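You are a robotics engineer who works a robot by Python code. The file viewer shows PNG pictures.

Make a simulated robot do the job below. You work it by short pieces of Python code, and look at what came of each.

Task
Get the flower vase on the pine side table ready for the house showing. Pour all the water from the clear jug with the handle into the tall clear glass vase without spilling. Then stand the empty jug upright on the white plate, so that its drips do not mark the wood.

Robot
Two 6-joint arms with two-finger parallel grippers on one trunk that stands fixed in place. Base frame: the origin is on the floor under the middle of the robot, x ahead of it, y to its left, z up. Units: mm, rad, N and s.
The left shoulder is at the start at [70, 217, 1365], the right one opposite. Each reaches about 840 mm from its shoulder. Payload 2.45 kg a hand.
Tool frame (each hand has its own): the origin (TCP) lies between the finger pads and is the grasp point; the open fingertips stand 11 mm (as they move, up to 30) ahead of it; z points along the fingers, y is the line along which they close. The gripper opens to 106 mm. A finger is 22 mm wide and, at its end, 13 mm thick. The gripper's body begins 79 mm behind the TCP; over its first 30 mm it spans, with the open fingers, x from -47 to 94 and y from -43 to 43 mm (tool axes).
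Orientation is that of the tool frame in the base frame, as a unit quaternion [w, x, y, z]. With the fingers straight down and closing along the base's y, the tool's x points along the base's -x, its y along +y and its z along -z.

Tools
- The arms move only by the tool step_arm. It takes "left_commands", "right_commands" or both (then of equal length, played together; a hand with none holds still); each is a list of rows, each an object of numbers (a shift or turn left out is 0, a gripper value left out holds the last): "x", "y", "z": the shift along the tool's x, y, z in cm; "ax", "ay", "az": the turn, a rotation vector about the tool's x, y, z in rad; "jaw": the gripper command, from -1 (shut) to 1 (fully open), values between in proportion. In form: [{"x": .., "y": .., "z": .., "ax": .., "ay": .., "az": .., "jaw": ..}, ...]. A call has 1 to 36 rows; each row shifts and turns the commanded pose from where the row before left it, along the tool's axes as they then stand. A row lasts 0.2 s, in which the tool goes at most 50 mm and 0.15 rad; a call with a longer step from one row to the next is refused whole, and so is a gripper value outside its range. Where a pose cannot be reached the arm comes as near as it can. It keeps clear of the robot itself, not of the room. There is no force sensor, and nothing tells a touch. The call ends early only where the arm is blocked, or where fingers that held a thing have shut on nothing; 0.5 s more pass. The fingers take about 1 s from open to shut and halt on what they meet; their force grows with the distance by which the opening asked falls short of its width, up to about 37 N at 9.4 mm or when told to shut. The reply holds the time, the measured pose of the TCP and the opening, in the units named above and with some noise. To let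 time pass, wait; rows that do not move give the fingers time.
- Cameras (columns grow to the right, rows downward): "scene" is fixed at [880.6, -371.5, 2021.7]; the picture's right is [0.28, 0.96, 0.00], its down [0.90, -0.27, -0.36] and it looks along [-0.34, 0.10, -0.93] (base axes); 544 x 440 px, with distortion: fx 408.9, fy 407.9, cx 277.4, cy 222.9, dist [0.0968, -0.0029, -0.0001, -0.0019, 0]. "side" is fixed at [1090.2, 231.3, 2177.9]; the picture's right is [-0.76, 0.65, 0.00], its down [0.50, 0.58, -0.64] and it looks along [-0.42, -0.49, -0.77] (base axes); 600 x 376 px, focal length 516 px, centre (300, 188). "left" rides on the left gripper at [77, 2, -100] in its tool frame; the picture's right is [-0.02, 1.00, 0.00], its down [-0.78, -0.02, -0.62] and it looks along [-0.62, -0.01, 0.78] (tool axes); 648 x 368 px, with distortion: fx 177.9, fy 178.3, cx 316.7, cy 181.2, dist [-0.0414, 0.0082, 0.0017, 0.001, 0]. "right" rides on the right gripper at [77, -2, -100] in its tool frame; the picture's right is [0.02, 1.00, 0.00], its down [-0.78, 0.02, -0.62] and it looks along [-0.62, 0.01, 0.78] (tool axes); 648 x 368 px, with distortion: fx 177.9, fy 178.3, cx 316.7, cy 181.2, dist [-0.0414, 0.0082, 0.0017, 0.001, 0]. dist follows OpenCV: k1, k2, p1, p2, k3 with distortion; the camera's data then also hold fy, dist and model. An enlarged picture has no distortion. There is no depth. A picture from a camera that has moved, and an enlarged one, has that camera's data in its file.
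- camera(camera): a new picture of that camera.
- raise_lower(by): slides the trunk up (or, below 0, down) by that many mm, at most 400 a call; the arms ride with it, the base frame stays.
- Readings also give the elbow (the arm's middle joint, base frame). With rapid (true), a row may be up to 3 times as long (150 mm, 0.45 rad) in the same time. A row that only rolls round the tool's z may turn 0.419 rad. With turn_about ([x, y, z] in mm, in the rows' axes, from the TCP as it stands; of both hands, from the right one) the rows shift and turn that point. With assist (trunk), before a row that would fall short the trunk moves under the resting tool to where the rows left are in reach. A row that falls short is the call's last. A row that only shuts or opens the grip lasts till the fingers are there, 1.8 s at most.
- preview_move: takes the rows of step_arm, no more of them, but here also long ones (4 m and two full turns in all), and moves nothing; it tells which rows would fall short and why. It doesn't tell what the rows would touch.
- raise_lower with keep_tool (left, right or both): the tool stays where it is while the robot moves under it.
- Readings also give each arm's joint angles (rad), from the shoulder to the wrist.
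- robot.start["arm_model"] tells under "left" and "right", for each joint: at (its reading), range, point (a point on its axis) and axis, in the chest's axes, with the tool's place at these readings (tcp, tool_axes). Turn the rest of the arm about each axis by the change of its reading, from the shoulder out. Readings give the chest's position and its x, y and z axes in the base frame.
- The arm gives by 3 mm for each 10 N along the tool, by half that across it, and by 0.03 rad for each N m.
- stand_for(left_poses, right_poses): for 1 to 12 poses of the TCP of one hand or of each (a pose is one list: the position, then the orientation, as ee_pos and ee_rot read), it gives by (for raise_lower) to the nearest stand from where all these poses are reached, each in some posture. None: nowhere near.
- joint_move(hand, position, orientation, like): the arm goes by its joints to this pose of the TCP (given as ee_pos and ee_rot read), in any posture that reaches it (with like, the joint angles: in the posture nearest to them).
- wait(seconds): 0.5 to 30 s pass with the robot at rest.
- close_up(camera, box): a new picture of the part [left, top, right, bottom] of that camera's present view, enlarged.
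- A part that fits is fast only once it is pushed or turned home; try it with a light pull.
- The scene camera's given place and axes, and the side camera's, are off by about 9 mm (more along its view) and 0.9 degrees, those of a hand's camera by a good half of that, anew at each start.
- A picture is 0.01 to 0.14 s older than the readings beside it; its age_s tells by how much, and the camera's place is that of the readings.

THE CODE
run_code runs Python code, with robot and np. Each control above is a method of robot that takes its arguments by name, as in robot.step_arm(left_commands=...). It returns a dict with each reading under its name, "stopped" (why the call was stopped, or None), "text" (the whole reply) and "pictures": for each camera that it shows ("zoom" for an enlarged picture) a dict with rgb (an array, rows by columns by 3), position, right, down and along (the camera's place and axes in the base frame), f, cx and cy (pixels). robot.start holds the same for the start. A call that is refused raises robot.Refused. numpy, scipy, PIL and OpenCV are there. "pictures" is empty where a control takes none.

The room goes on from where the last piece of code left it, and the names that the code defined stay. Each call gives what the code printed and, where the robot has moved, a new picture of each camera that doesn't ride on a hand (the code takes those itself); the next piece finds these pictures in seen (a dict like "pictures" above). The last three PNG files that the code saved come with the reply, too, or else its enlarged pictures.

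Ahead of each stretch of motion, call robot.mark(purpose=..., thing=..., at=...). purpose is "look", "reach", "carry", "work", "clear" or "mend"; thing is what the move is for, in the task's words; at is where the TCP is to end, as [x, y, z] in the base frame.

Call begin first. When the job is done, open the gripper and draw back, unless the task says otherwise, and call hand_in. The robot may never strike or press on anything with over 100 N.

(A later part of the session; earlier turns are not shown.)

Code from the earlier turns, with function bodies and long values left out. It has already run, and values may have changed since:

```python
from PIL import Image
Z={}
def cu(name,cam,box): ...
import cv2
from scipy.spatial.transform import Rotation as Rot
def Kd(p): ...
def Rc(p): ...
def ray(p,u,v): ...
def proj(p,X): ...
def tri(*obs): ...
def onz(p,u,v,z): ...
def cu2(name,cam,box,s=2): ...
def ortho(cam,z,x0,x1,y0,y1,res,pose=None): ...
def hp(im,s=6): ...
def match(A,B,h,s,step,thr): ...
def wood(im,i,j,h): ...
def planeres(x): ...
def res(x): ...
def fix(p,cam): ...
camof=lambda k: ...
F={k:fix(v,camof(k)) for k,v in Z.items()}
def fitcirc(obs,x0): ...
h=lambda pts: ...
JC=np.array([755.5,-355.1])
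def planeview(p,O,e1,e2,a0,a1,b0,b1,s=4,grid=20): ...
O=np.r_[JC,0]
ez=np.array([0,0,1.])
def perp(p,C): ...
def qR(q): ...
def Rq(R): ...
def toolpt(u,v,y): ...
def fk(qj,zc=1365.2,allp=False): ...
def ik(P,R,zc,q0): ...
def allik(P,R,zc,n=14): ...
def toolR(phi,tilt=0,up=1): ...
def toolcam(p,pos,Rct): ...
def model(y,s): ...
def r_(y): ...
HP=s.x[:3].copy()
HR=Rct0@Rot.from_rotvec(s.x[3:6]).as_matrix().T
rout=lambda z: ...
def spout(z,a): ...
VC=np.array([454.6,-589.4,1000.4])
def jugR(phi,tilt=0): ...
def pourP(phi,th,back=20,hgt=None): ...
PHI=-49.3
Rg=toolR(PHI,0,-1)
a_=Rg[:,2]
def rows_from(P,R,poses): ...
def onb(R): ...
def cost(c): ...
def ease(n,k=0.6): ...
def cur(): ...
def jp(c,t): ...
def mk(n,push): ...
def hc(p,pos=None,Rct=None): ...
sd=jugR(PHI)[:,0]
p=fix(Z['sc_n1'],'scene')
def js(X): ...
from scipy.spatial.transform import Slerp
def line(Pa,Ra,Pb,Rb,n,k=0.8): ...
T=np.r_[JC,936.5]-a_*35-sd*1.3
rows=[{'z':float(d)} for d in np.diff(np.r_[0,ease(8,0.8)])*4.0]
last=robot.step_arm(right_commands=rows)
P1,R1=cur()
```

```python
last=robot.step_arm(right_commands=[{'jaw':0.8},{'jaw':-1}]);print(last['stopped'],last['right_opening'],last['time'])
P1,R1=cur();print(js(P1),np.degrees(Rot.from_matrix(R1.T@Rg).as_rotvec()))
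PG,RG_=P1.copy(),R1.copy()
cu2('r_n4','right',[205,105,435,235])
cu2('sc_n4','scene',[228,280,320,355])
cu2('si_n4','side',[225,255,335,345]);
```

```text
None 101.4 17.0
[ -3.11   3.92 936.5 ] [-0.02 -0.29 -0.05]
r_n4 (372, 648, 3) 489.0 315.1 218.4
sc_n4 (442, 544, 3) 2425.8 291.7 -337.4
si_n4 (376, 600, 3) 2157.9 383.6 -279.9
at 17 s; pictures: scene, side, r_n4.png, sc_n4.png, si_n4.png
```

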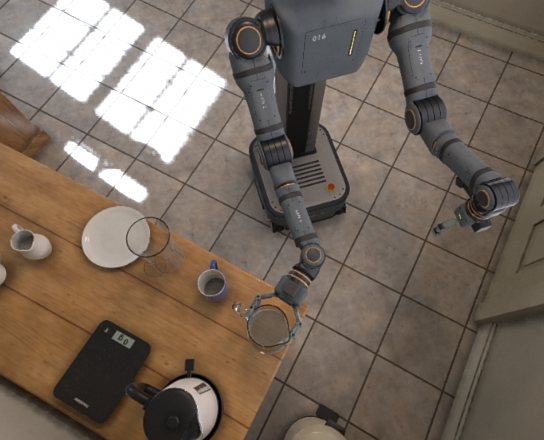

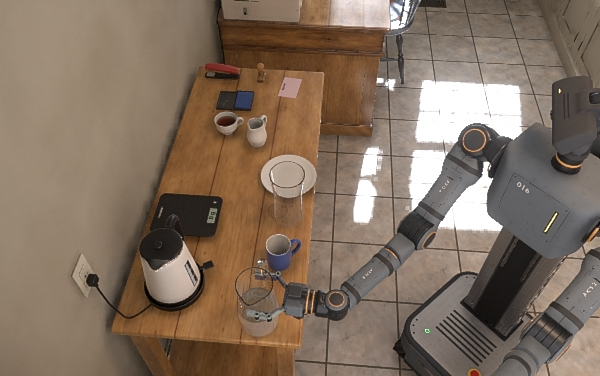

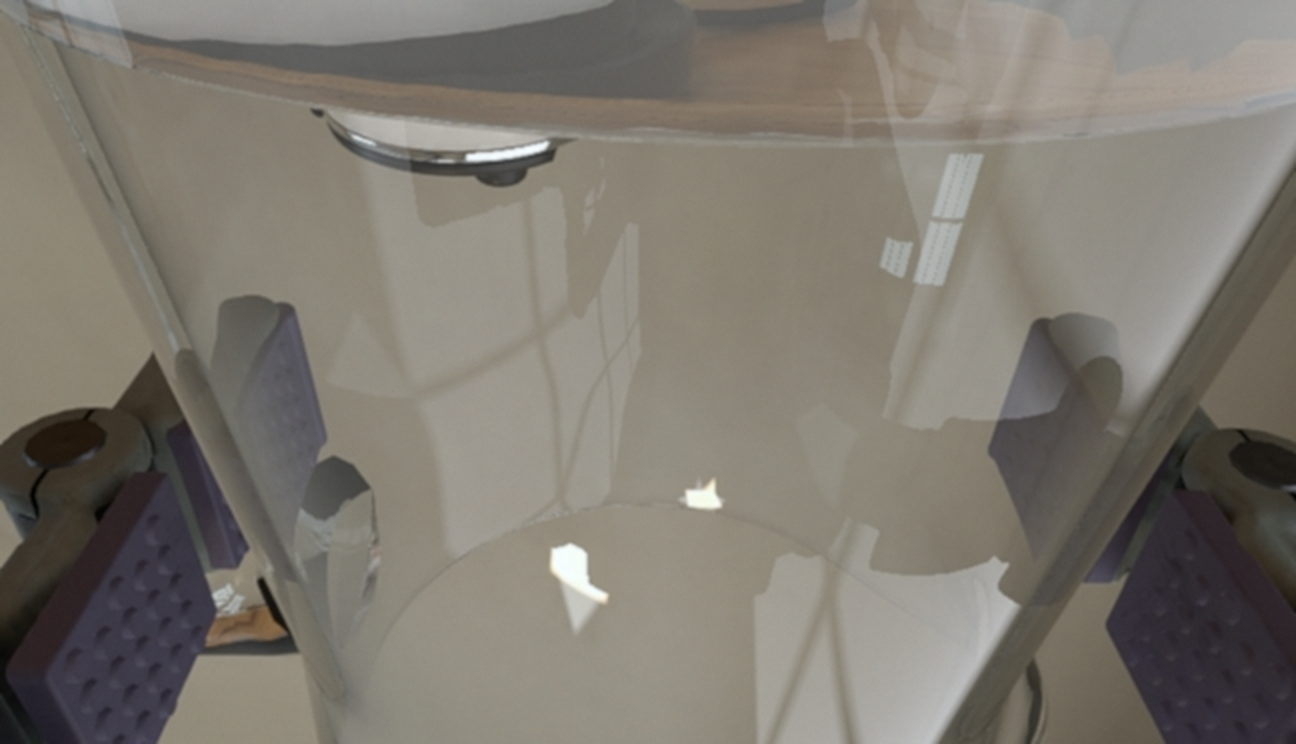

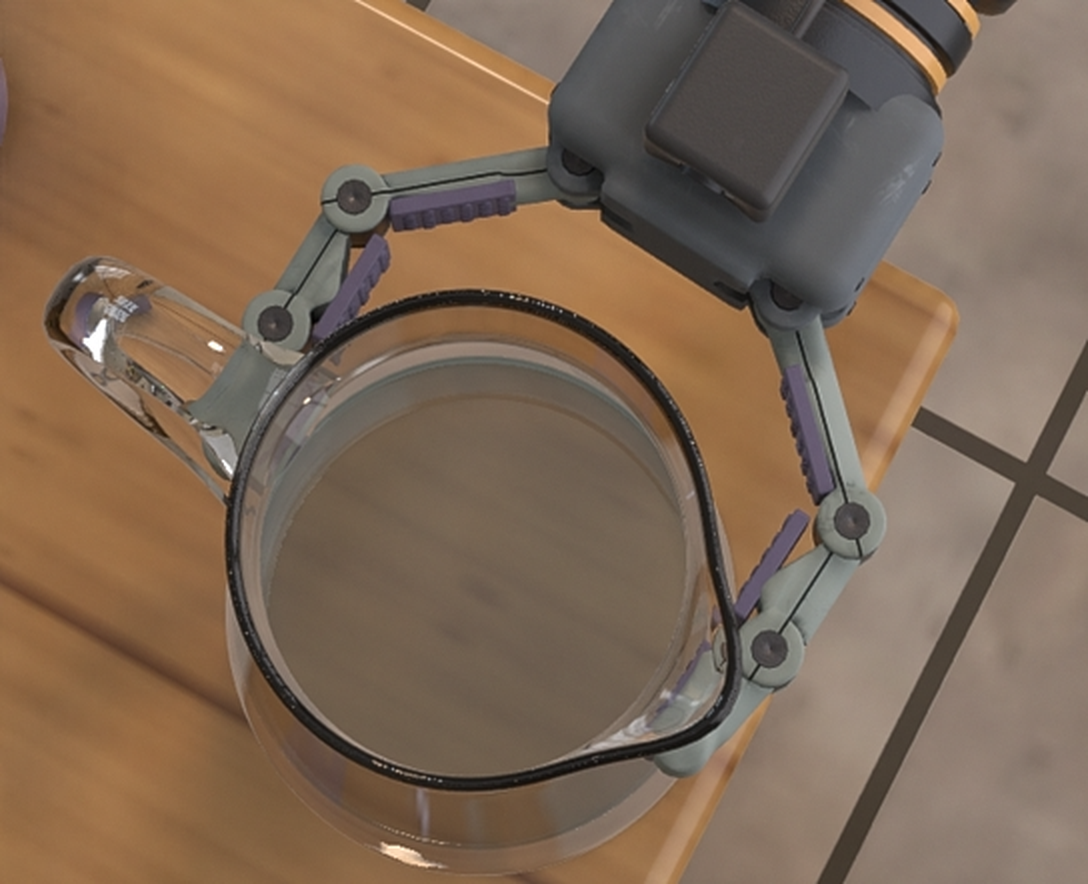

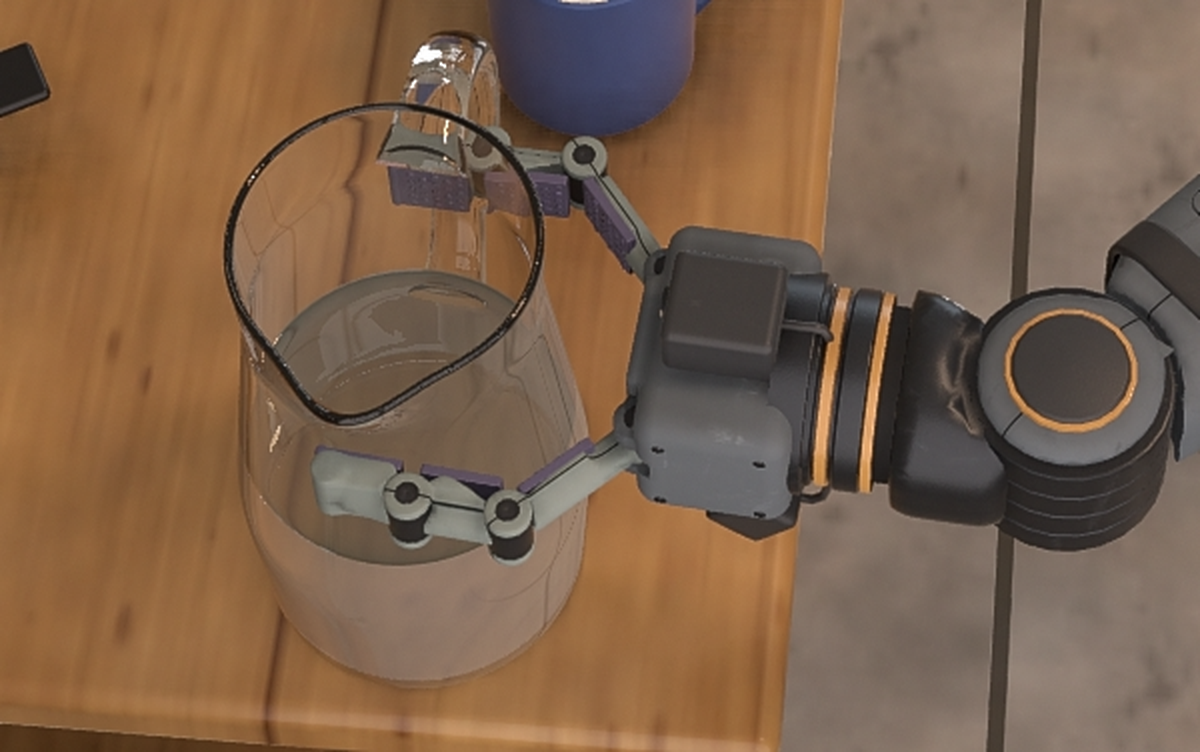

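```python
robot.mark(purpose='carry',thing='clear jug with the handle',at=[float(v) for v in pourP(-70,45)])
rows=[{'x':float(-d)} for d in np.diff(np.r_[0,ease(6,0.9)])*2.5]
last=robot.step_arm(right_commands=rows);print(last['text'])
P1,R1=cur();print(js(P1),np.degrees(Rot.from_matrix(R1.T@Rg).as_rotvec()))
cu2('r_n5','right',[205,105,435,235])
cu2('si_n5','side',[225,255,335,345]);
```

```text
time: 19.2
left_ee_pos: [643.4, 215.3, 929.8]
left_ee_rot: [-0.001, 0.0, 1.0, 0.001]
left_opening: 105.8
left_joint angles: [0.976, 0.0, 0.0, 1.051, -0.002, -2.025, 0.0]
left_elbow: [333.8, 218.7, 1036.6]
right_ee_pos: [756.6, -359.5, 962.0]
right_ee_rot: [0.64, 0.298, 0.644, -0.293]
right_opening: 101.4
right_joint angles: [0.707, -0.044, 0.0, 0.949, -1.532, -0.89, 1.468]
right_elbow: [285.9, -202.9, 972.9]
right joints allow a turn about the tool's z of: [1.396, -4.363]
trunk travel left (down, up): [-650.0, 290.0]
chest position: [8.9, -1.0, 1178.0]
chest axes: [[1.0, 0.0, -0.0068], [0.0, 1.0, 0.0013], [0.0068, -0.0013, 1.0]]
[ -2.04   4.05 962.  ] [-0.13 -0.46 -0.23]
r_n5 (372, 648, 3) 489.0 315.1 218.4
si_n5 (376, 600, 3) 2157.9 383.6 -279.9
at 19 s; pictures: scene, side, r_n5.png, si_n5.png
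```

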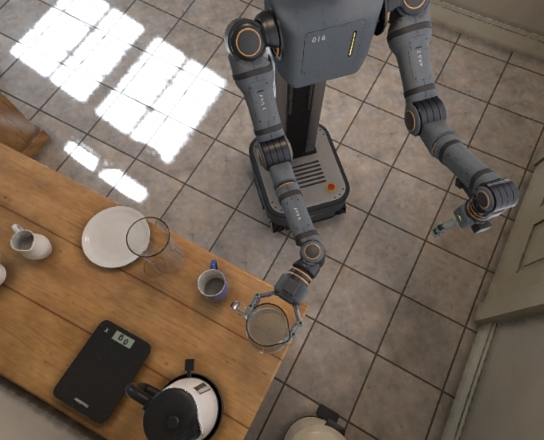

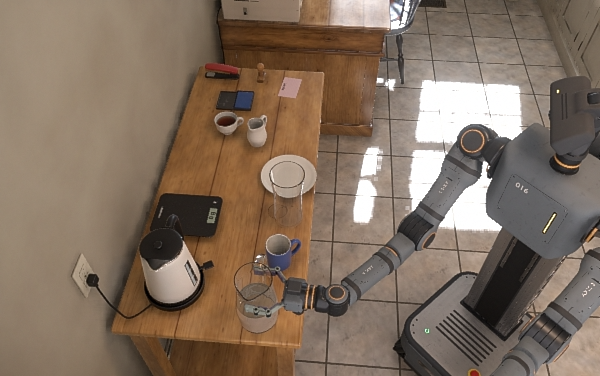

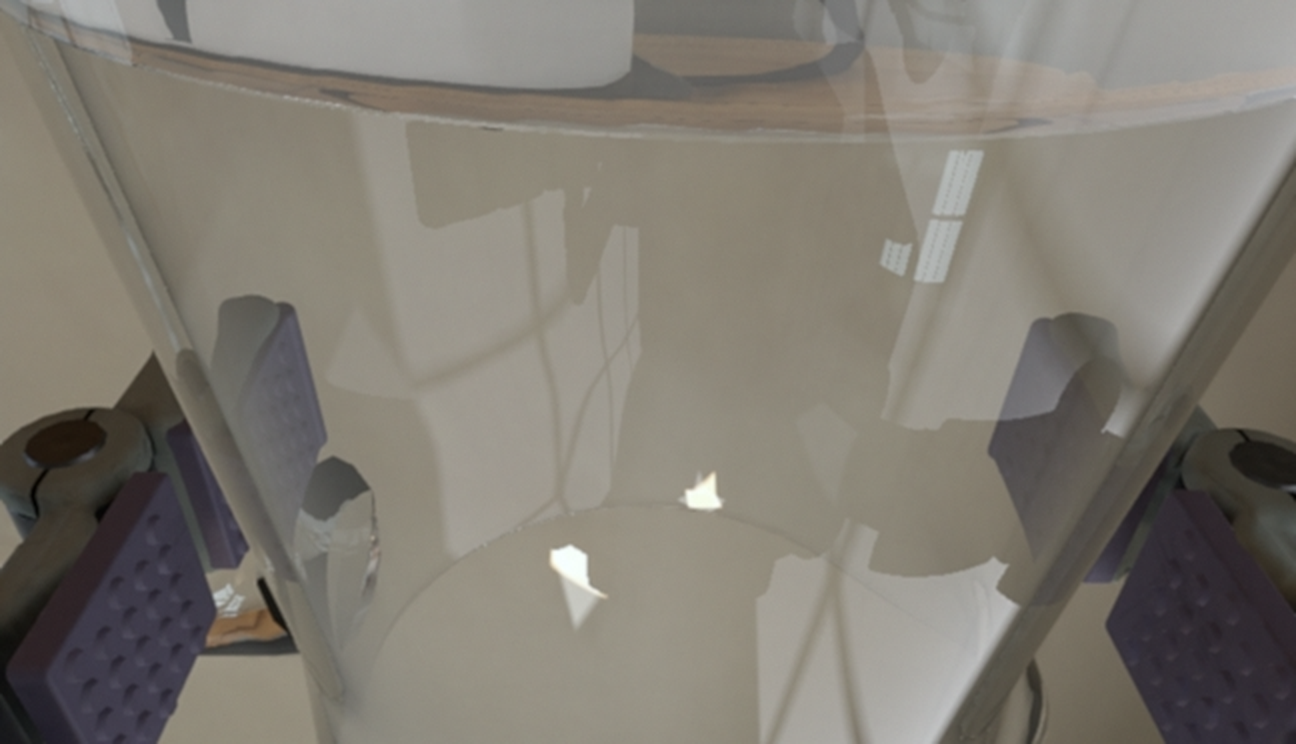

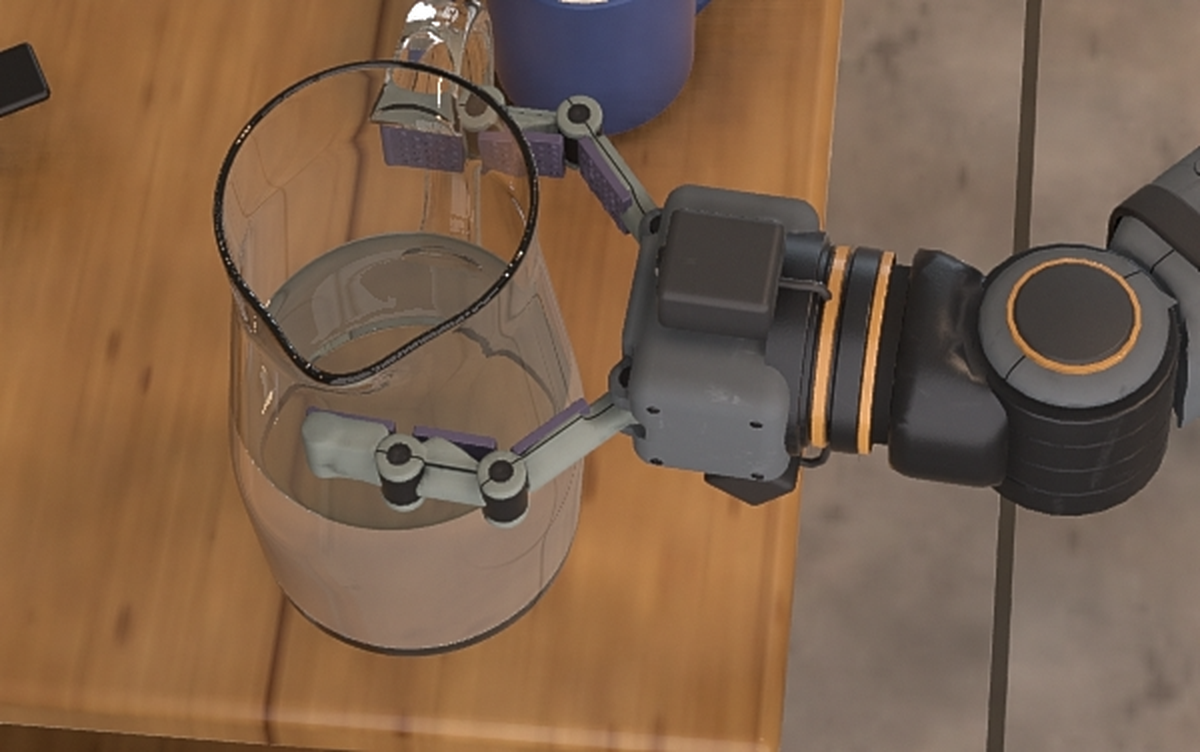

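```python
last=robot.raise_lower(by=237);print(last['right_ee_pos'],last['right_opening'],last['chest position'],last['stopped'])
P1,R1=cur()
LIP=np.array([-53.5,63.5,-3.])
A_,Z_=np.meshgrid(np.linspace(-np.pi,np.pi,73),np.linspace(780.6,990.2,60));r__=rout(Z_)+spout(Z_,A_)
jugpts=np.c_[(936.5-Z_).ravel(),(r__*np.cos(A_)).ravel(),(r__*np.sin(A_)).ravel()-3]
A_,r__=np.meshgrid(np.linspace(-np.pi,np.pi,37),np.linspace(0,53,8));jugpts=np.r_[jugpts,np.c_[np.full(A_.size,156),(r__*np.cos(A_)).ravel(),(r__*np.sin(A_)).ravel()-3]]
def box(x0,x1,y0,y1,z0,z1,s=5): return np.stack(np.meshgrid(*[np.linspace(a,b,int((b-a)/s)+2) for a,b in((x0,x1),(y0,y1),(z0,z1))]),-1).reshape(-1,3)
hand=np.r_[box(-11,11,50,66,-15,16),box(-14,14,50,74,-63,-11),box(-14,14,-74,-50,-63,16),box(-12,12,25,62,-85,-60),box(-47,47,-45,45,-250,-79,12),box(47,100,-22,22,-130,-79,10),box(-35,95,-110,-50,-15,10,10)]
allp=np.r_[jugpts,hand]
def clear(P,R):
    W=allp@R.T+P;rad=np.hypot(*(W[:,:2]-VC[:2]).T)
    d=np.hypot(np.maximum(0,rad-55),np.maximum(0,W[:,2]-1001.5));return d.min()
PH2=-70;s2=jugR(PH2)[:,0]
from scipy.interpolate import PchipInterpolator as PI
hg=PI([0,30,45,58,70,80,90,115],[125,80,58,44,35,28,23,20]);bk=PI([0,30,45,58,80,95,115],[70,36,24,19,19,14,8])
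def pour(th):
    R=toolR(PH2,th,-1);return VC-bk(th)*s2+ez*hg(th)-R@LIP,R
for th in(0,15,30,45,58,65,72,80,90,100,115):print(th,pour(th)[0],round(clear(*pour(th)),1))
Pe,Re=pour(46)
def sm(t):t=np.clip(t,0,1);return t*t*t*(10-15*t+6*t*t)
def sc(t):t=np.clip(t,0,1);return 0.5-0.5*np.cos(np.pi*t)
E0=Rot.from_matrix(Rg.T@R1).as_rotvec()
carry=[]
for t in np.linspace(0,1,35)[1:]:
    u=sc(t/0.74);P=P1+(Pe-P1)*u;P[2]=P1[2]+(Pe[2]-P1[2])*sc((t-0.52)/0.48)
    R=toolR(PHI+(PH2-PHI)*u,46*sc((t-0.36)/0.64),-1)@Rot.from_rotvec(E0*(1-u)).as_matrix();carry.append((P,R))
print([round(clear(*c)) for c in carry])
print(robot.preview_move(right_commands=rows_from(P1,R1,carry+[pour(80),pour(115)]))['text'])
```

```text
[756.9, -359.4, 1197.8] 101.4 [10.1, -2.2, 1414.6] None
0 [ 330.18 -637.88 1071.9 ] 19.0
15 [ 336.71 -635.5  1067.5 ] 31.4
30 [ 344.98 -632.49 1065.82] 16.4
45 [ 355.33 -628.72 1065.47] 8.3
58 [ 363.52 -625.74 1069.9 ] 7.1
65 [ 366.99 -624.48 1073.88] 8.5
72 [ 371.52 -622.83 1077.79] 9.4
80 [ 377.9  -620.51 1081.65] 9.8
90 [ 390.32 -615.99 1086.9 ] 11.5
100 [ 404.79 -610.72 1093.41] 16.6
115 [ 427.76 -602.36 1100.56] 18.2
[235, 230, 222, 211, 197, 181, 164, 145, 128, 113, 89, 64, 45, 41, 40, 39, 36, 35, 31, 26, 23, 35, 46, 52, 54, 53, 51, 47, 34, 24, 16, 11, 9, 8]
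right hand would fall short: row 20, 21, 22, 23, 24, 27, 28, 29, 30, 31, 32, 33, 34, 35, 36 (row 20: the arm can't take that pose from this posture; short by 11.0 mm and 0.017 rad; another posture of the arm reaches the last pose; with assist the robot looks for a place from which the rows are in reach)
at 23 s; pictures: scene, side
```

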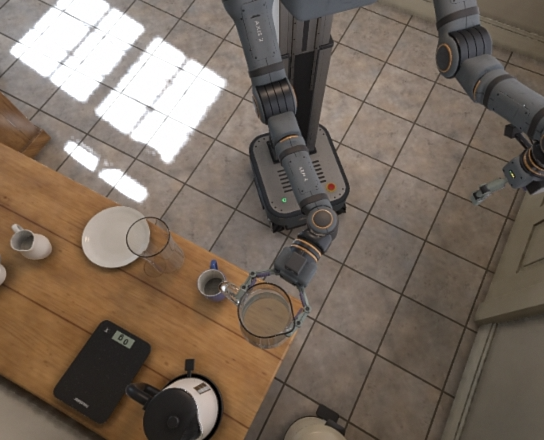

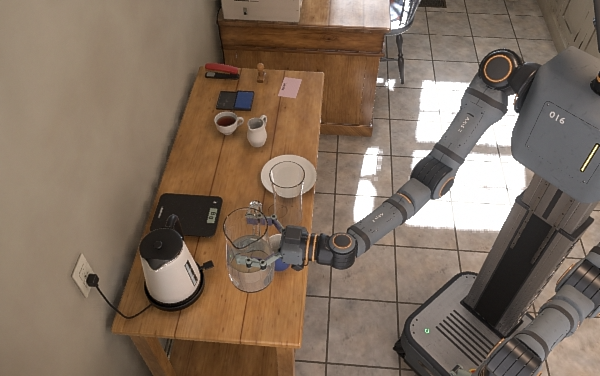

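```python
PH2=-72;s2=jugR(PH2)[:,0]
hg=PI([0,30,45,58,70,80,90,115],[135,92,70,49,39,32,26,22])
Pe,Re=pour(45);qn=np.array(last['right_joint angles'])
def mkcarry(c1,c2,n=32,t0=0.42,bow=8):
    out=[]
    for t in np.linspace(0,1,n+1)[1:]:
        u=sc(t/0.95);P=(1-u)**3*P1+3*u*(1-u)**2*np.array(c1)+3*u*u*(1-u)*np.array(c2)+u**3*Pe
        v=sc(t/0.7)
        out.append((P,toolR(PHI+(PH2-PHI)*v,45*sc((t-t0)/(1-t0)),-1)@Rot.from_rotvec(E0*(1-v)).as_matrix()))
    return out
for c1,c2 in [([560,-400,1195],[270,-500,1130]),([540,-380,1190],[240,-480,1110]),([560,-450,1220],[300,-560,1170])]:
    carry=mkcarry(c1,c2);qq=qn;Q=[]
    for P,R in carry: qq,e=ik(P,R,1414.6,qq);Q.append(qq)
    Q=np.array(Q);print(c1,c2,Q.min(0),Q.max(0),np.abs(np.diff(Q,axis=0)).max())
    print([round(clear(*c)) for c in carry],max(np.linalg.norm(np.diff([c[0] for c in carry],axis=0),axis=1)))
    print(robot.preview_move(right_commands=rows_from(P1,R1,carry+[pour(80),pour(115)]))['text'])
```

```text
[560, -400, 1195] [270, -500, 1130] [-0.58 -0.04  0.    0.89 -1.55 -1.53  1.19] [ 0.73  0.82  0.    2.03 -0.88 -0.89  1.5 ] 0.09706071255059578
[236, 232, 226, 216, 204, 190, 174, 156, 139, 122, 108, 88, 64, 43, 25, 12, 7, 7, 12, 19, 26, 32, 37, 40, 40, 32, 26, 21, 18, 17, 17, 17] 32.93609956378324
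every row is in reach
[540, -380, 1190] [240, -480, 1110] [-0.61 -0.05  0.    0.89 -1.55 -1.53  1.19] [ 0.73  0.82  0.    2.05 -0.89 -0.89  1.52] 0.10041196298592703
[236, 232, 225, 216, 203, 189, 172, 155, 138, 122, 110, 92, 71, 54, 40, 31, 27, 28, 32, 36, 41, 44, 46, 46, 39, 31, 25, 21, 18, 17, 17, 17] 34.03955932373067
every row is in reach
[560, -450, 1220] [300, -560, 1170] [-0.59 -0.04  0.    0.89 -1.55 -1.58  1.19] [ 0.73  0.91  0.    2.02 -0.8  -0.89  1.57] 0.09996244639931184
[236, 231, 224, 215, 202, 187, 170, 153, 136, 121, 96, 70, 47, 31, 24, 17, 7, 0, 0, 3, 16, 25, 33, 38, 41, 37, 29, 23, 19, 17, 17, 17] 32.36141074961952
every row is in reach
at 23 s; pictures: scene, side
```

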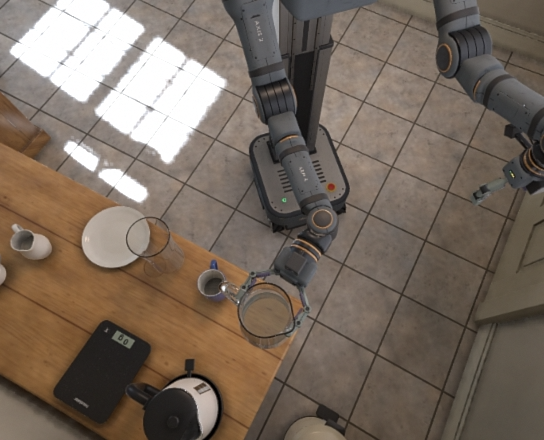

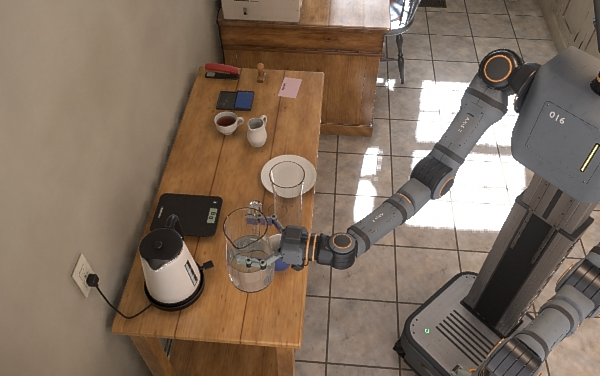

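```python
bk=PI([0,30,40,50,58,80,95,115],[75,50,38,25,19,19,14,8])
Pe,Re=pour(40)
def mkcarry(c1,c2,n=32,t0=0.42):
    out=[]
    for t in np.linspace(0,1,n+1)[1:]:
        u=sc(t);P=(1-u)**3*P1+3*u*(1-u)**2*np.array(c1)+3*u*u*(1-u)*np.array(c2)+u**3*Pe
        v=sc(t/0.7)
        out.append((P,toolR(PHI+(PH2-PHI)*v,40*sc((t-t0)/(1-t0)),-1)@Rot.from_rotvec(E0*(1-v)).as_matrix()))
    return out
carry=mkcarry([530,-370,1198],[238,-470,1115]);cl=[round(clear(*c)) for c in carry];print(cl)
rows=rows_from(P1,R1,carry);pv=robot.preview_move(right_commands=rows)['text'];print(pv)
assert pv.startswith('every') and min(cl)>22
robot.mark(purpose='carry',thing='clear jug with the handle',at=Pe.tolist())
last=robot.step_arm(right_commands=rows);print(last['text'])
P1,R1=cur();print(P1-Pe,np.degrees(Rot.from_matrix(R1.T@Re).as_rotvec()))
cu2('r_p0','right',[205,105,435,235])
cu2('r_p1','right',[215,60,560,300])
cu2('sc_p1','scene',[55,150,205,290])
cu2('si_p1','side',[235,100,365,235]);
```

```text
[236, 232, 227, 218, 207, 194, 180, 165, 149, 135, 123, 110, 90, 72, 57, 46, 39, 38, 40, 43, 48, 52, 55, 57, 56, 48, 41, 35, 31, 28, 26, 26]
every row is in reach
time: 30.1
left_ee_pos: [641.8, 213.6, 1167.2]
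left_ee_rot: [-0.001, 0.0, 1.0, 0.002]
left_opening: 105.8
left_joint angles: [0.981, 0.003, 0.0, 1.037, 0.002, -2.016, -0.002]
left_elbow: [332.8, 214.8, 1275.3]
right_ee_pos: [338.3, -631.1, 1080.3]
right_ee_rot: [0.398, 0.2, 0.678, -0.585]
right_opening: 101.4
right_joint angles: [-0.597, 0.897, 0.0, 1.775, -0.829, -1.454, 1.353]
right_elbow: [-9.3, -448.9, 1241.6]
right joints allow a turn about the tool's z of: [1.571, -4.189]
trunk travel left (down, up): [-887.0, 53.0]
chest position: [4.9, -5.2, 1413.5]
chest axes: [[1.0, 0.0, -0.0037], [0.0, 1.0, 0.0036], [0.0037, -0.0036, 1.0]]
[-2.12 -1.45  2.56] [-0.19 -0.09 -0.66]
r_p0 (372, 648, 3) 489.0 315.1 218.4
r_p1 (372, 648, 3) 262.6 212.6 189.5
sc_p1 (442, 544, 3) 1294.9 727.7 229.7
si_p1 (376, 600, 3) 1438.6 300.0 245.1
at 30 s; pictures: scene, side, r_p1.png, sc_p1.png, si_p1.png
```

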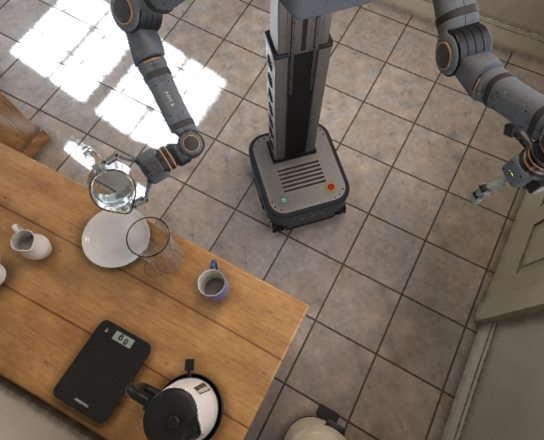

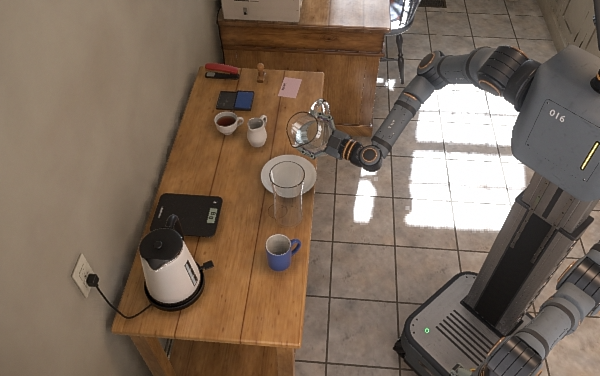

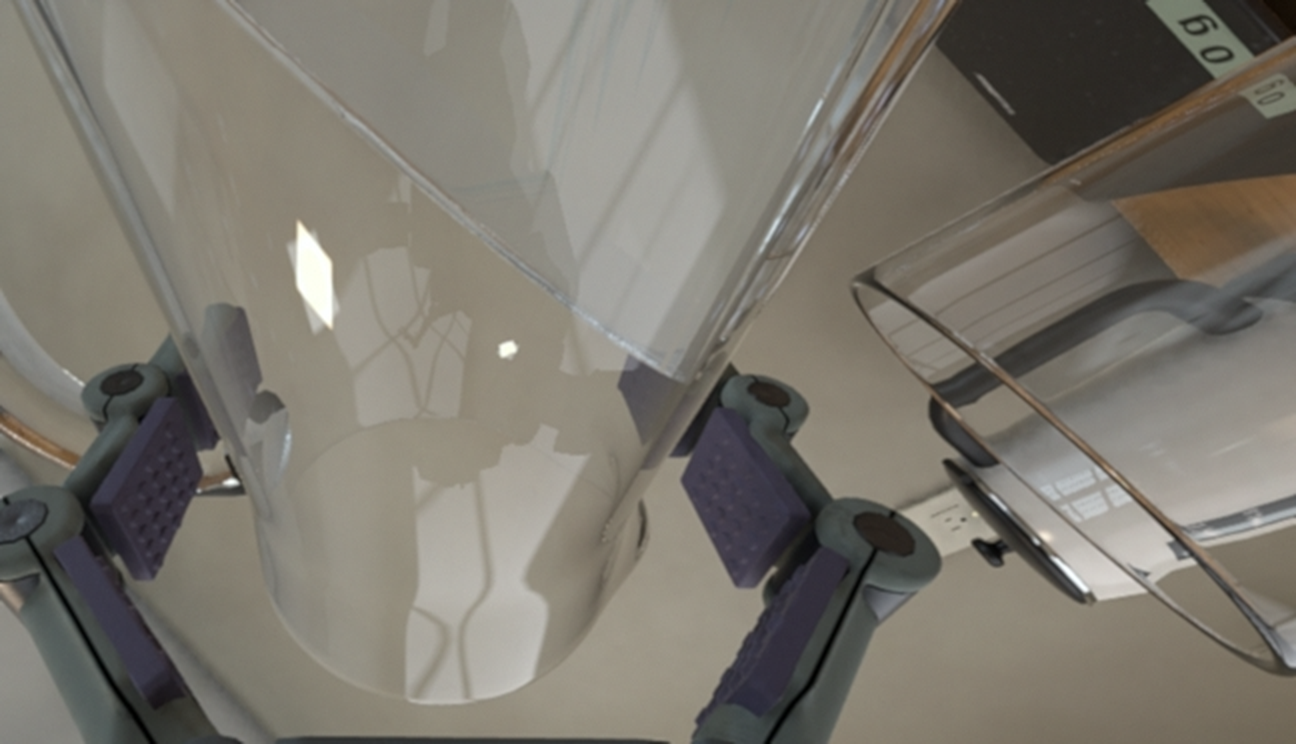

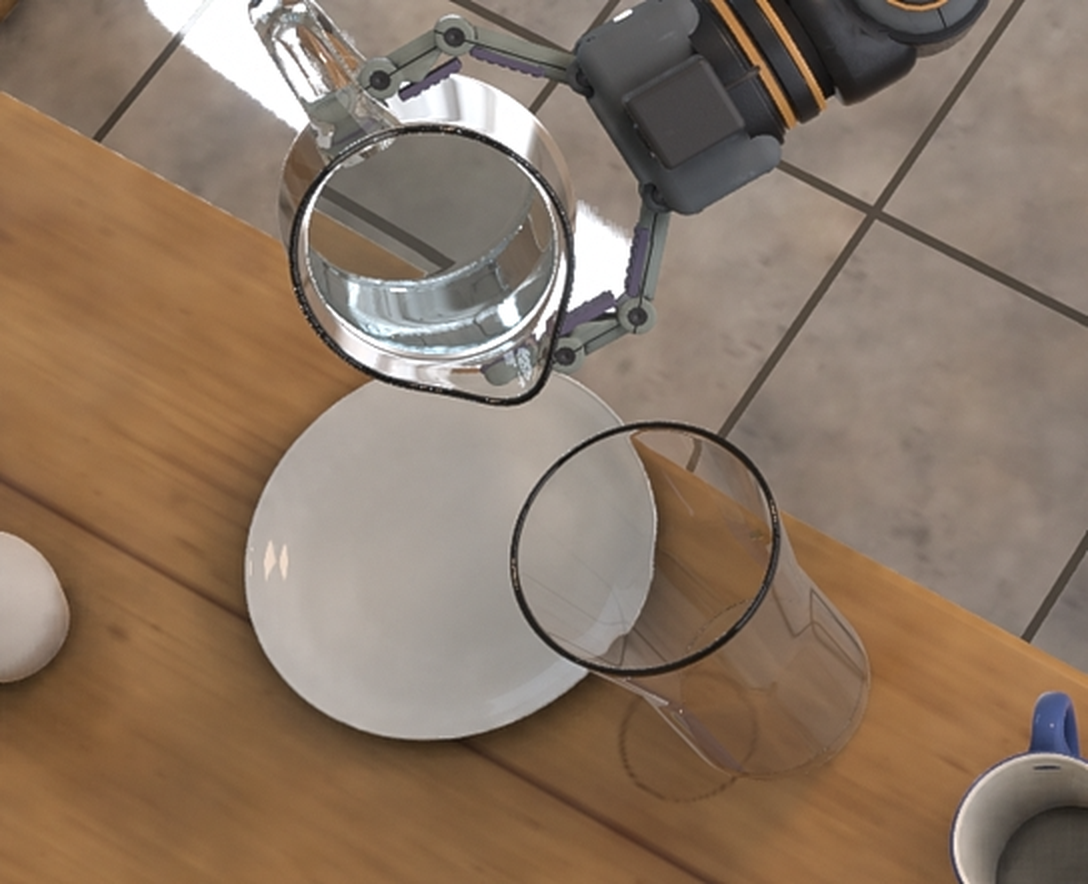

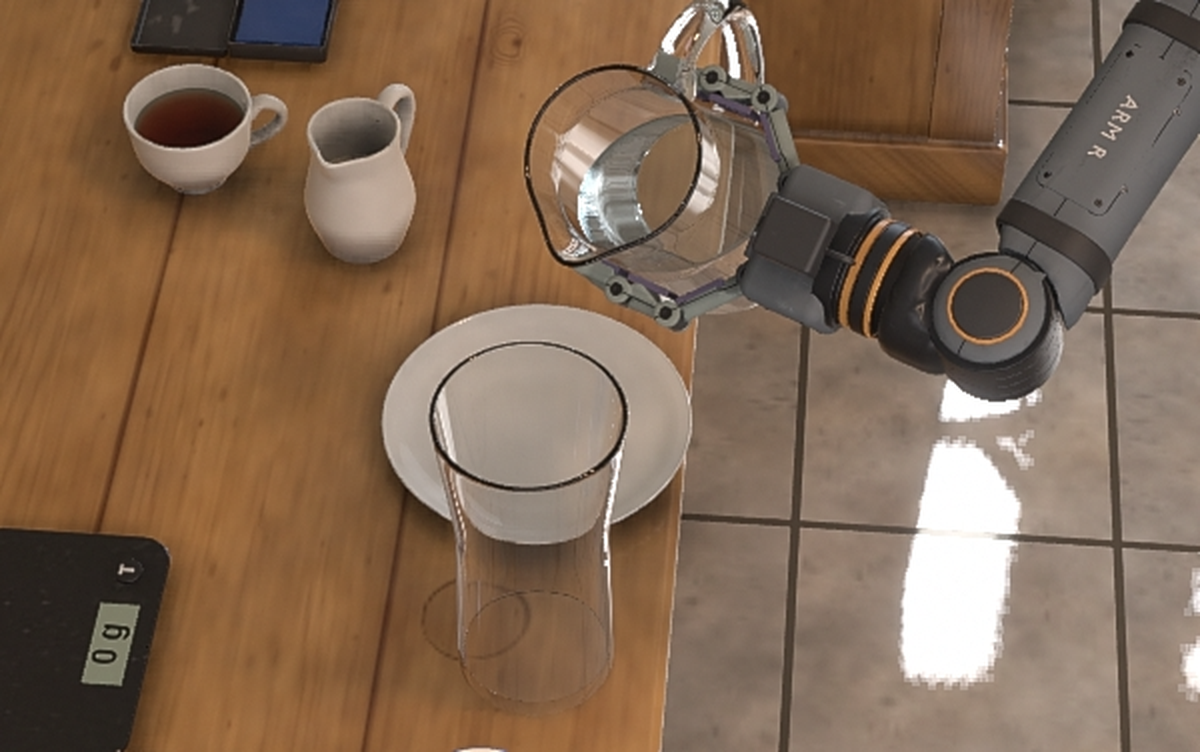

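```python
a2=toolR(PH2)[:,2]
vs=lambda X:np.array([(X-VC)@s2,(X-VC)@a2,X[2]-VC[2]])
ps,pi_=fix(Z['sc_p1'],'scene'),fix(Z['si_p1'],'side')
X,e=tri((ps,*h([(529,395)])[0]),(pi_,*h([(561,261)])[0]));print('lip seen',vs(X),e,'model',vs(P1+R1@LIP))
print(proj(ps,P1+R1@LIP)*2,proj(pi_,P1+R1@LIP)*2)
for a,b in[((637,316),(666,313)),((567,356),(616,288)),((455,35),(763,96)),((379,78),(711,76))]:
    X,e=tri((ps,*h([a])[0]),(pi_,*h([b])[0]));print(R1.T@(X-P1),e)
def overlay(name,p,curves):
    im=cv2.resize(p['rgb'],None,fx=2,fy=2,interpolation=cv2.INTER_CUBIC)
    for c in curves:
        for u,v in proj(p,c): cv2.circle(im,(int(round(2*u+.5)),int(round(2*v+.5))),1,(0,255,0),-1)
    Image.fromarray(im).save(name)
aa=np.linspace(-np.pi,np.pi,73)
vrim=VC+53.6*np.c_[np.cos(aa),np.sin(aa),0*aa];rj=49+spout(990.7,aa);jrim=np.c_[aa*0-53.5,rj*np.cos(aa),rj*np.sin(aa)-3]
overlay('a.png',hc(Z['r_p1']),[vrim,jrim@R1.T+P1])
Image.fromarray(np.vstack([Z['r_n5']['rgb'],Z['r_p0']['rgb']])).save('b.png')
```

```text
lip seen [-38.4    1.63  86.83] [0.69 0.69] model [-40.46   1.02  81.03]
[[531.95 396.74]] [[564.19 265.47]]
[-11.62  64.11 -51.04] [0.01 0.01]
[-15.65  63.12 -19.91] [0.14 0.14]
[-14.39 -64.13 -51.32] [0.19 0.19]
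[-13.63 -63.41 -18.83] [0.32 0.32]
at 30 s; pictures: a.png, b.png
```

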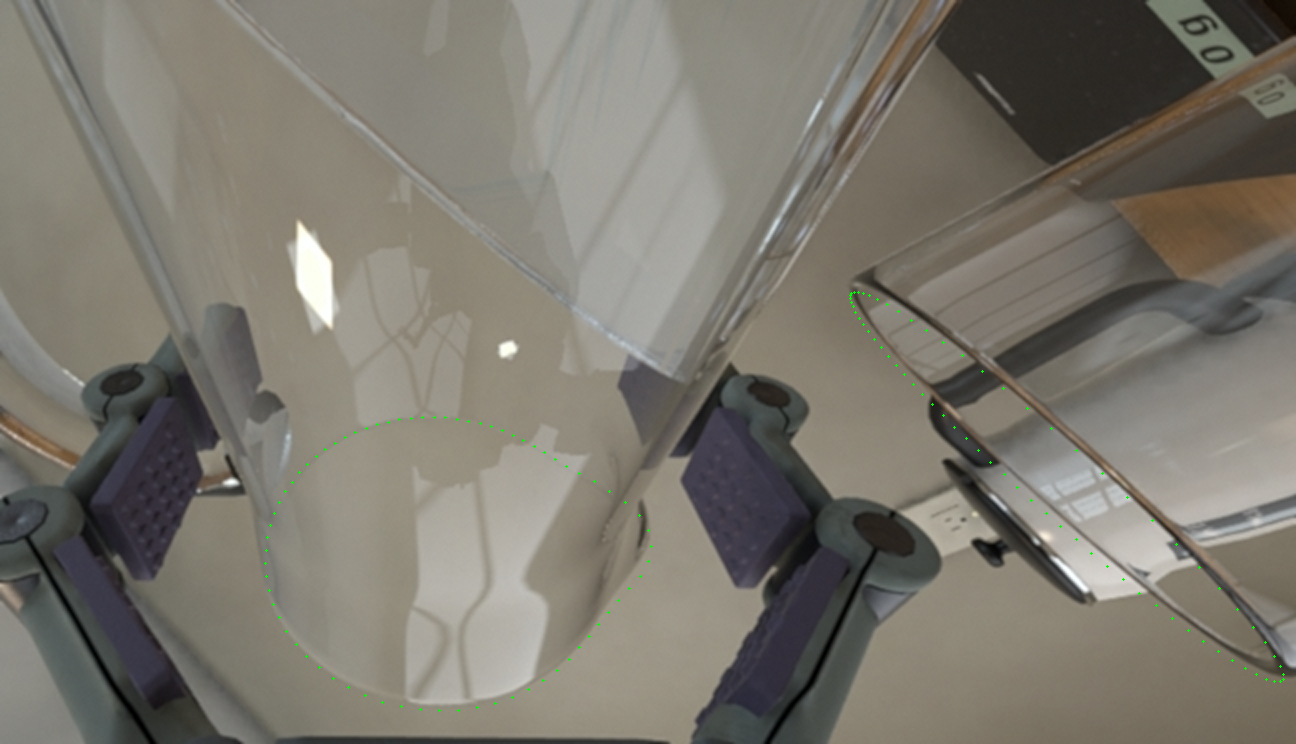

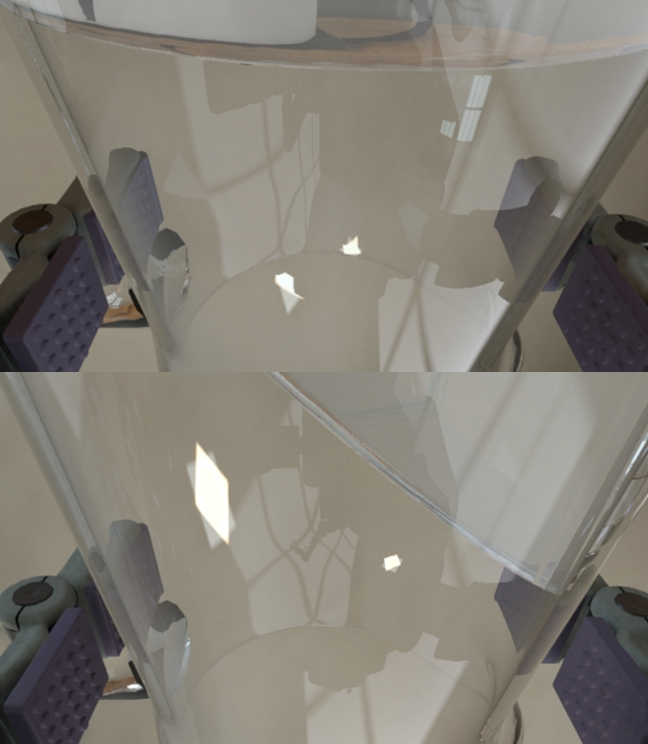

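```python
def pourrows(ths,th0,nb=8):
    P,R=cur();Pn,Rn=pour(th0);dP=P-Pn;dR=Rot.from_matrix(Rn.T@R).as_rotvec();out=[]
    for i,th in enumerate(ths):
        k=1-sc((i+1)/nb);p,r=pour(th);out.append((p+dP*k,r@Rot.from_rotvec(dR*k).as_matrix()))
    return rows_from(P,R,out),out
rate=np.r_[0.5,1.3,2,2.3,2.3,2.2,2,1.7,1.3,1,0.8,0.65,0.55,np.full(18,0.42)];ths=40+np.cumsum(rate)
rows,out=pourrows(ths,40);print(ths[-1],[round(clear(*c)) for c in out])
robot.mark(purpose='work',thing='water from the clear jug into the tall clear glass vase',at=pour(112)[0].tolist())
last=robot.step_arm(right_commands=rows)
def snap(*specs):
    for n,c,b in specs: Z[n]=robot.close_up(camera=c,box=b)['pictures']['zoom']
def save(*ns):
    for n in ns:
        im=Image.fromarray(Z[n]['rgb']);im.resize((im.width*2,im.height*2),Image.BICUBIC).save(n+'.png',compress_level=1)
snap(('r_p2','right',[300,130,560,368]),('si_p2','side',[235,110,365,235]),('sc_p2','scene',[65,160,205,290]))
save('r_p2','si_p2','sc_p2')
P1,R1=cur();print(last['stopped'],last['time'],last['right_opening'],vs(P1+R1@LIP),np.degrees(Rot.from_matrix(R1.T@out[-1][1]).as_rotvec()))
```

```text
66.16000000000003 [29, 27, 25, 22, 19, 17, 14, 13, 12, 12, 12, 11, 11, 11, 11, 11, 12, 12, 12, 12, 12, 12, 12, 12, 12, 12, 12, 12, 12, 12, 12]
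None 36.9 101.4 [-19.09   0.21  40.63] [-0.07 -0.12  0.63]
at 37 s; pictures: scene, side, r_p2.png, si_p2.png, sc_p2.png
```

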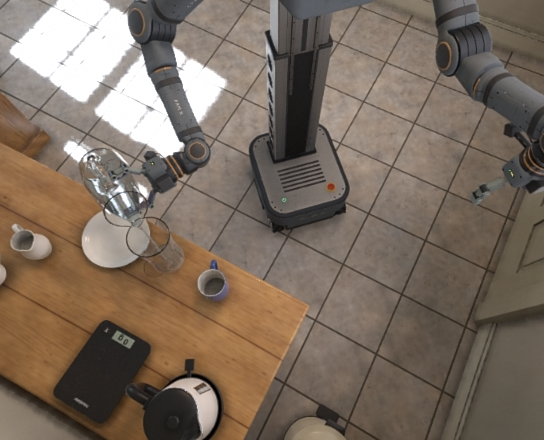

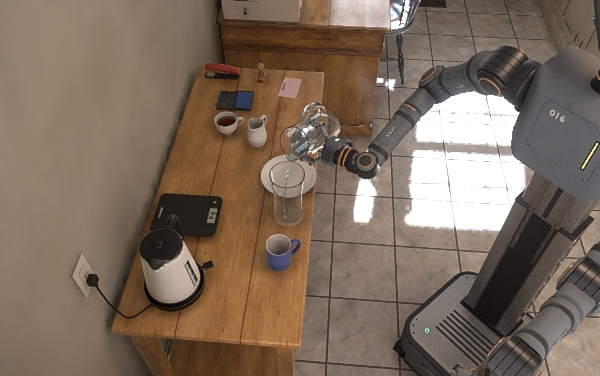

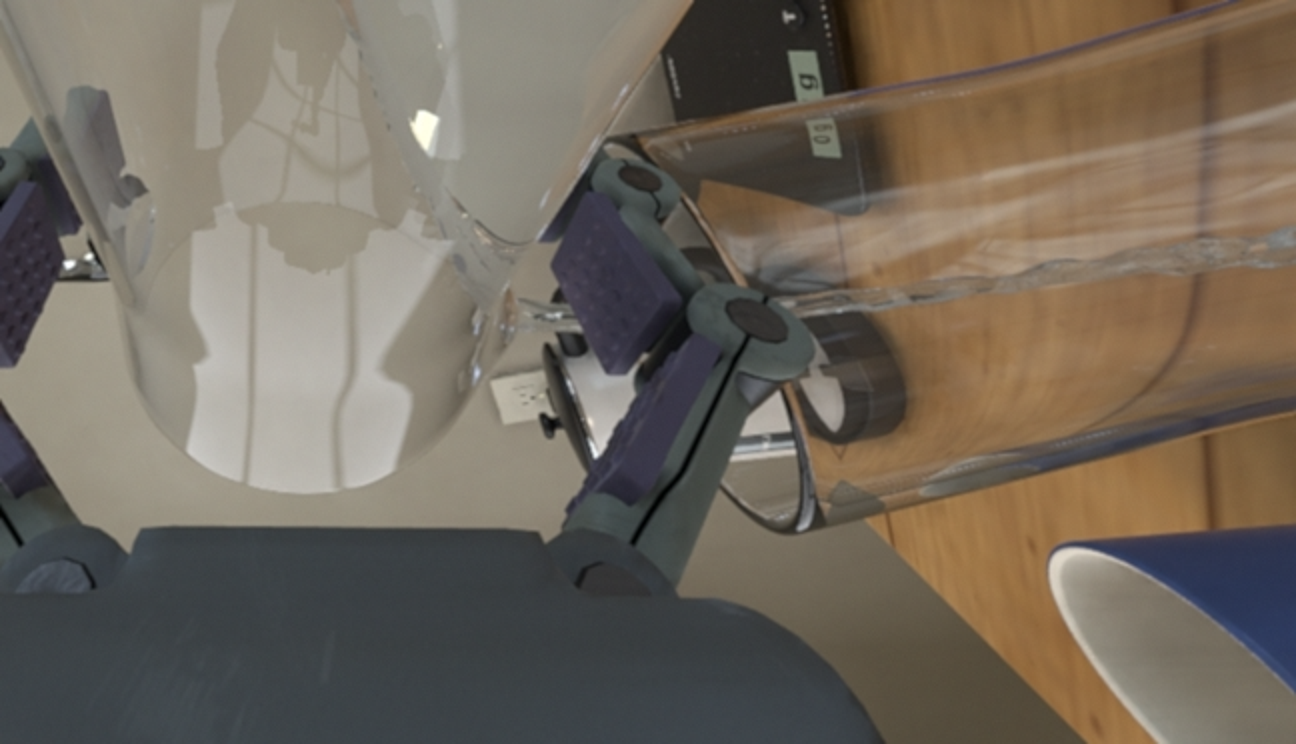

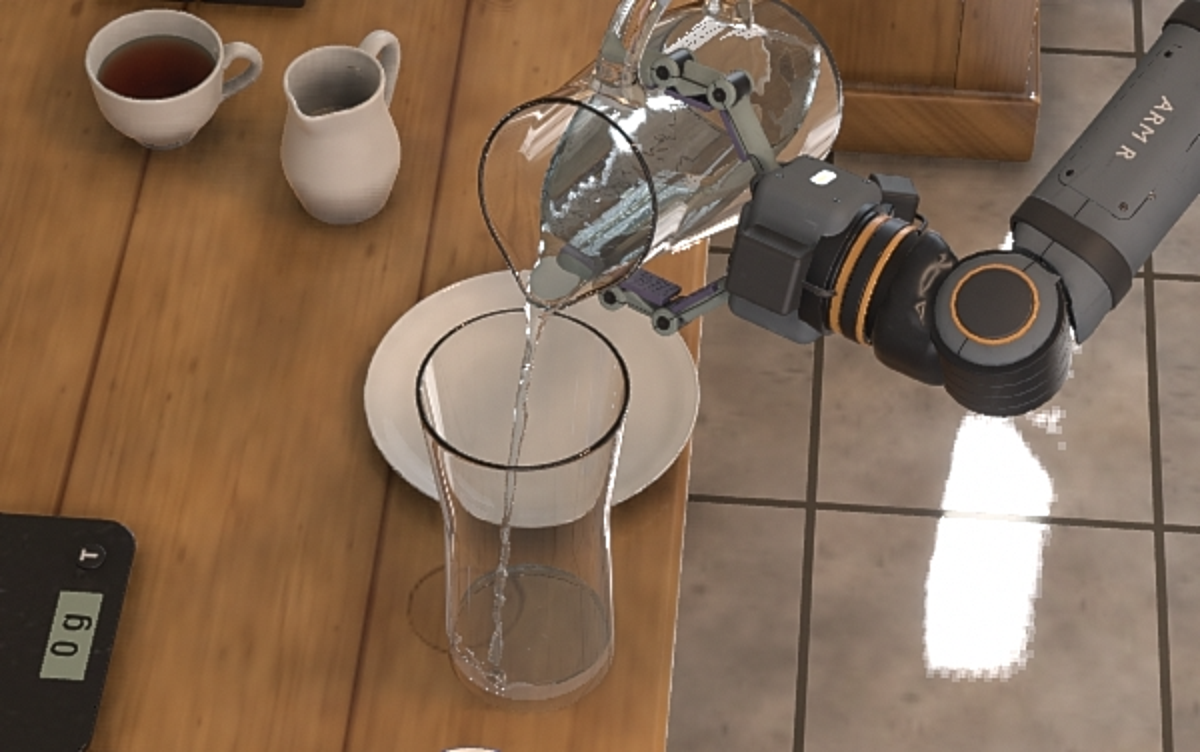

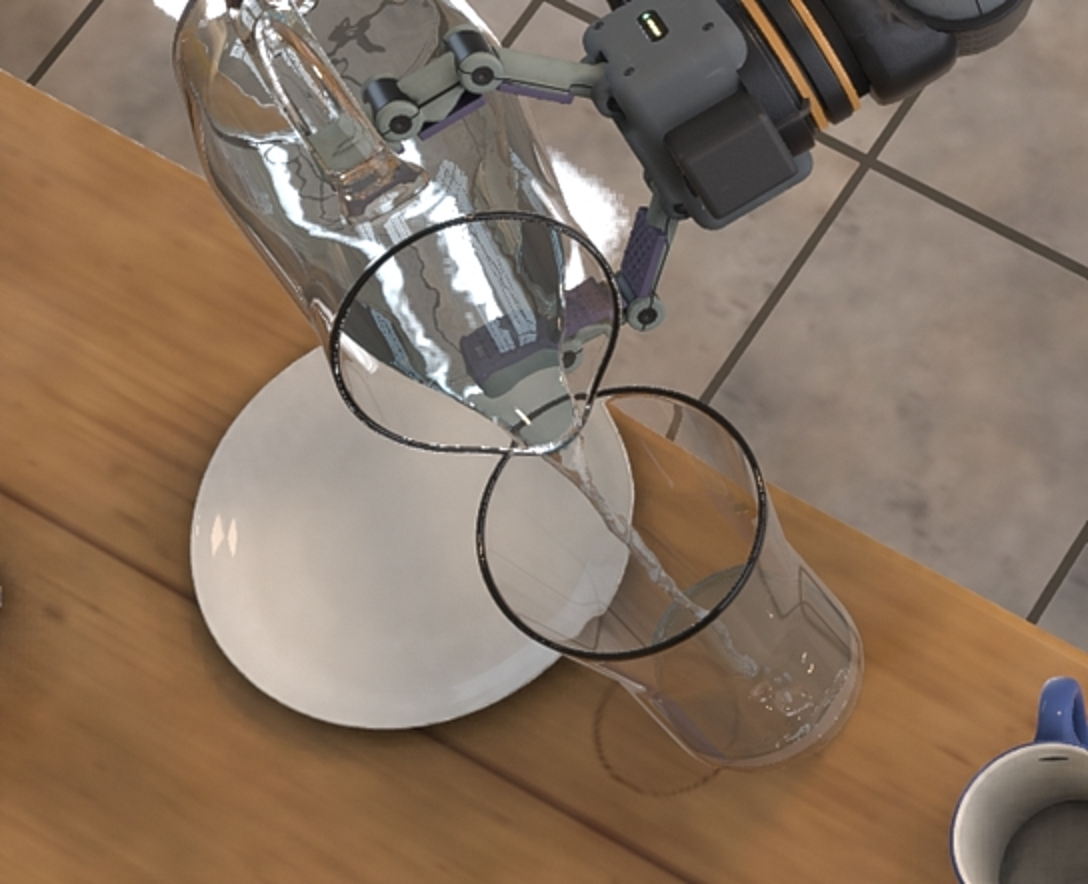

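```python
th0=ths[-1];ths=th0+np.cumsum(np.full(36,0.38));rows,out=pourrows(ths,th0)
last=robot.step_arm(right_commands=rows)
P1,R1=cur();print(last['stopped'],last['time'],last['right_opening'],vs(P1+R1@LIP),ths[-1])
snap(('si_p3','side',[235,110,365,235]))
if not last['stopped']:
    th0=ths[-1];ths=th0+np.cumsum(np.linspace(0.4,0.75,36));rows,out=pourrows(ths,th0)
    last=robot.step_arm(right_commands=rows)
    P1,R1=cur();print(last['stopped'],last['time'],last['right_opening'],vs(P1+R1@LIP),ths[-1])
snap(('r_p4','right',[300,130,560,368]),('si_p4','side',[235,100,365,235]))
save('si_p3','r_p4','si_p4')
```

```text
None 48.6 101.4 [-18.65  -0.01  31.79] 79.84000000000003
None 57.4 101.4 [-10.94  -1.24  22.95] 100.54000000000003
at 58 s; pictures: scene, side, si_p3.png, r_p4.png, si_p4.png
```

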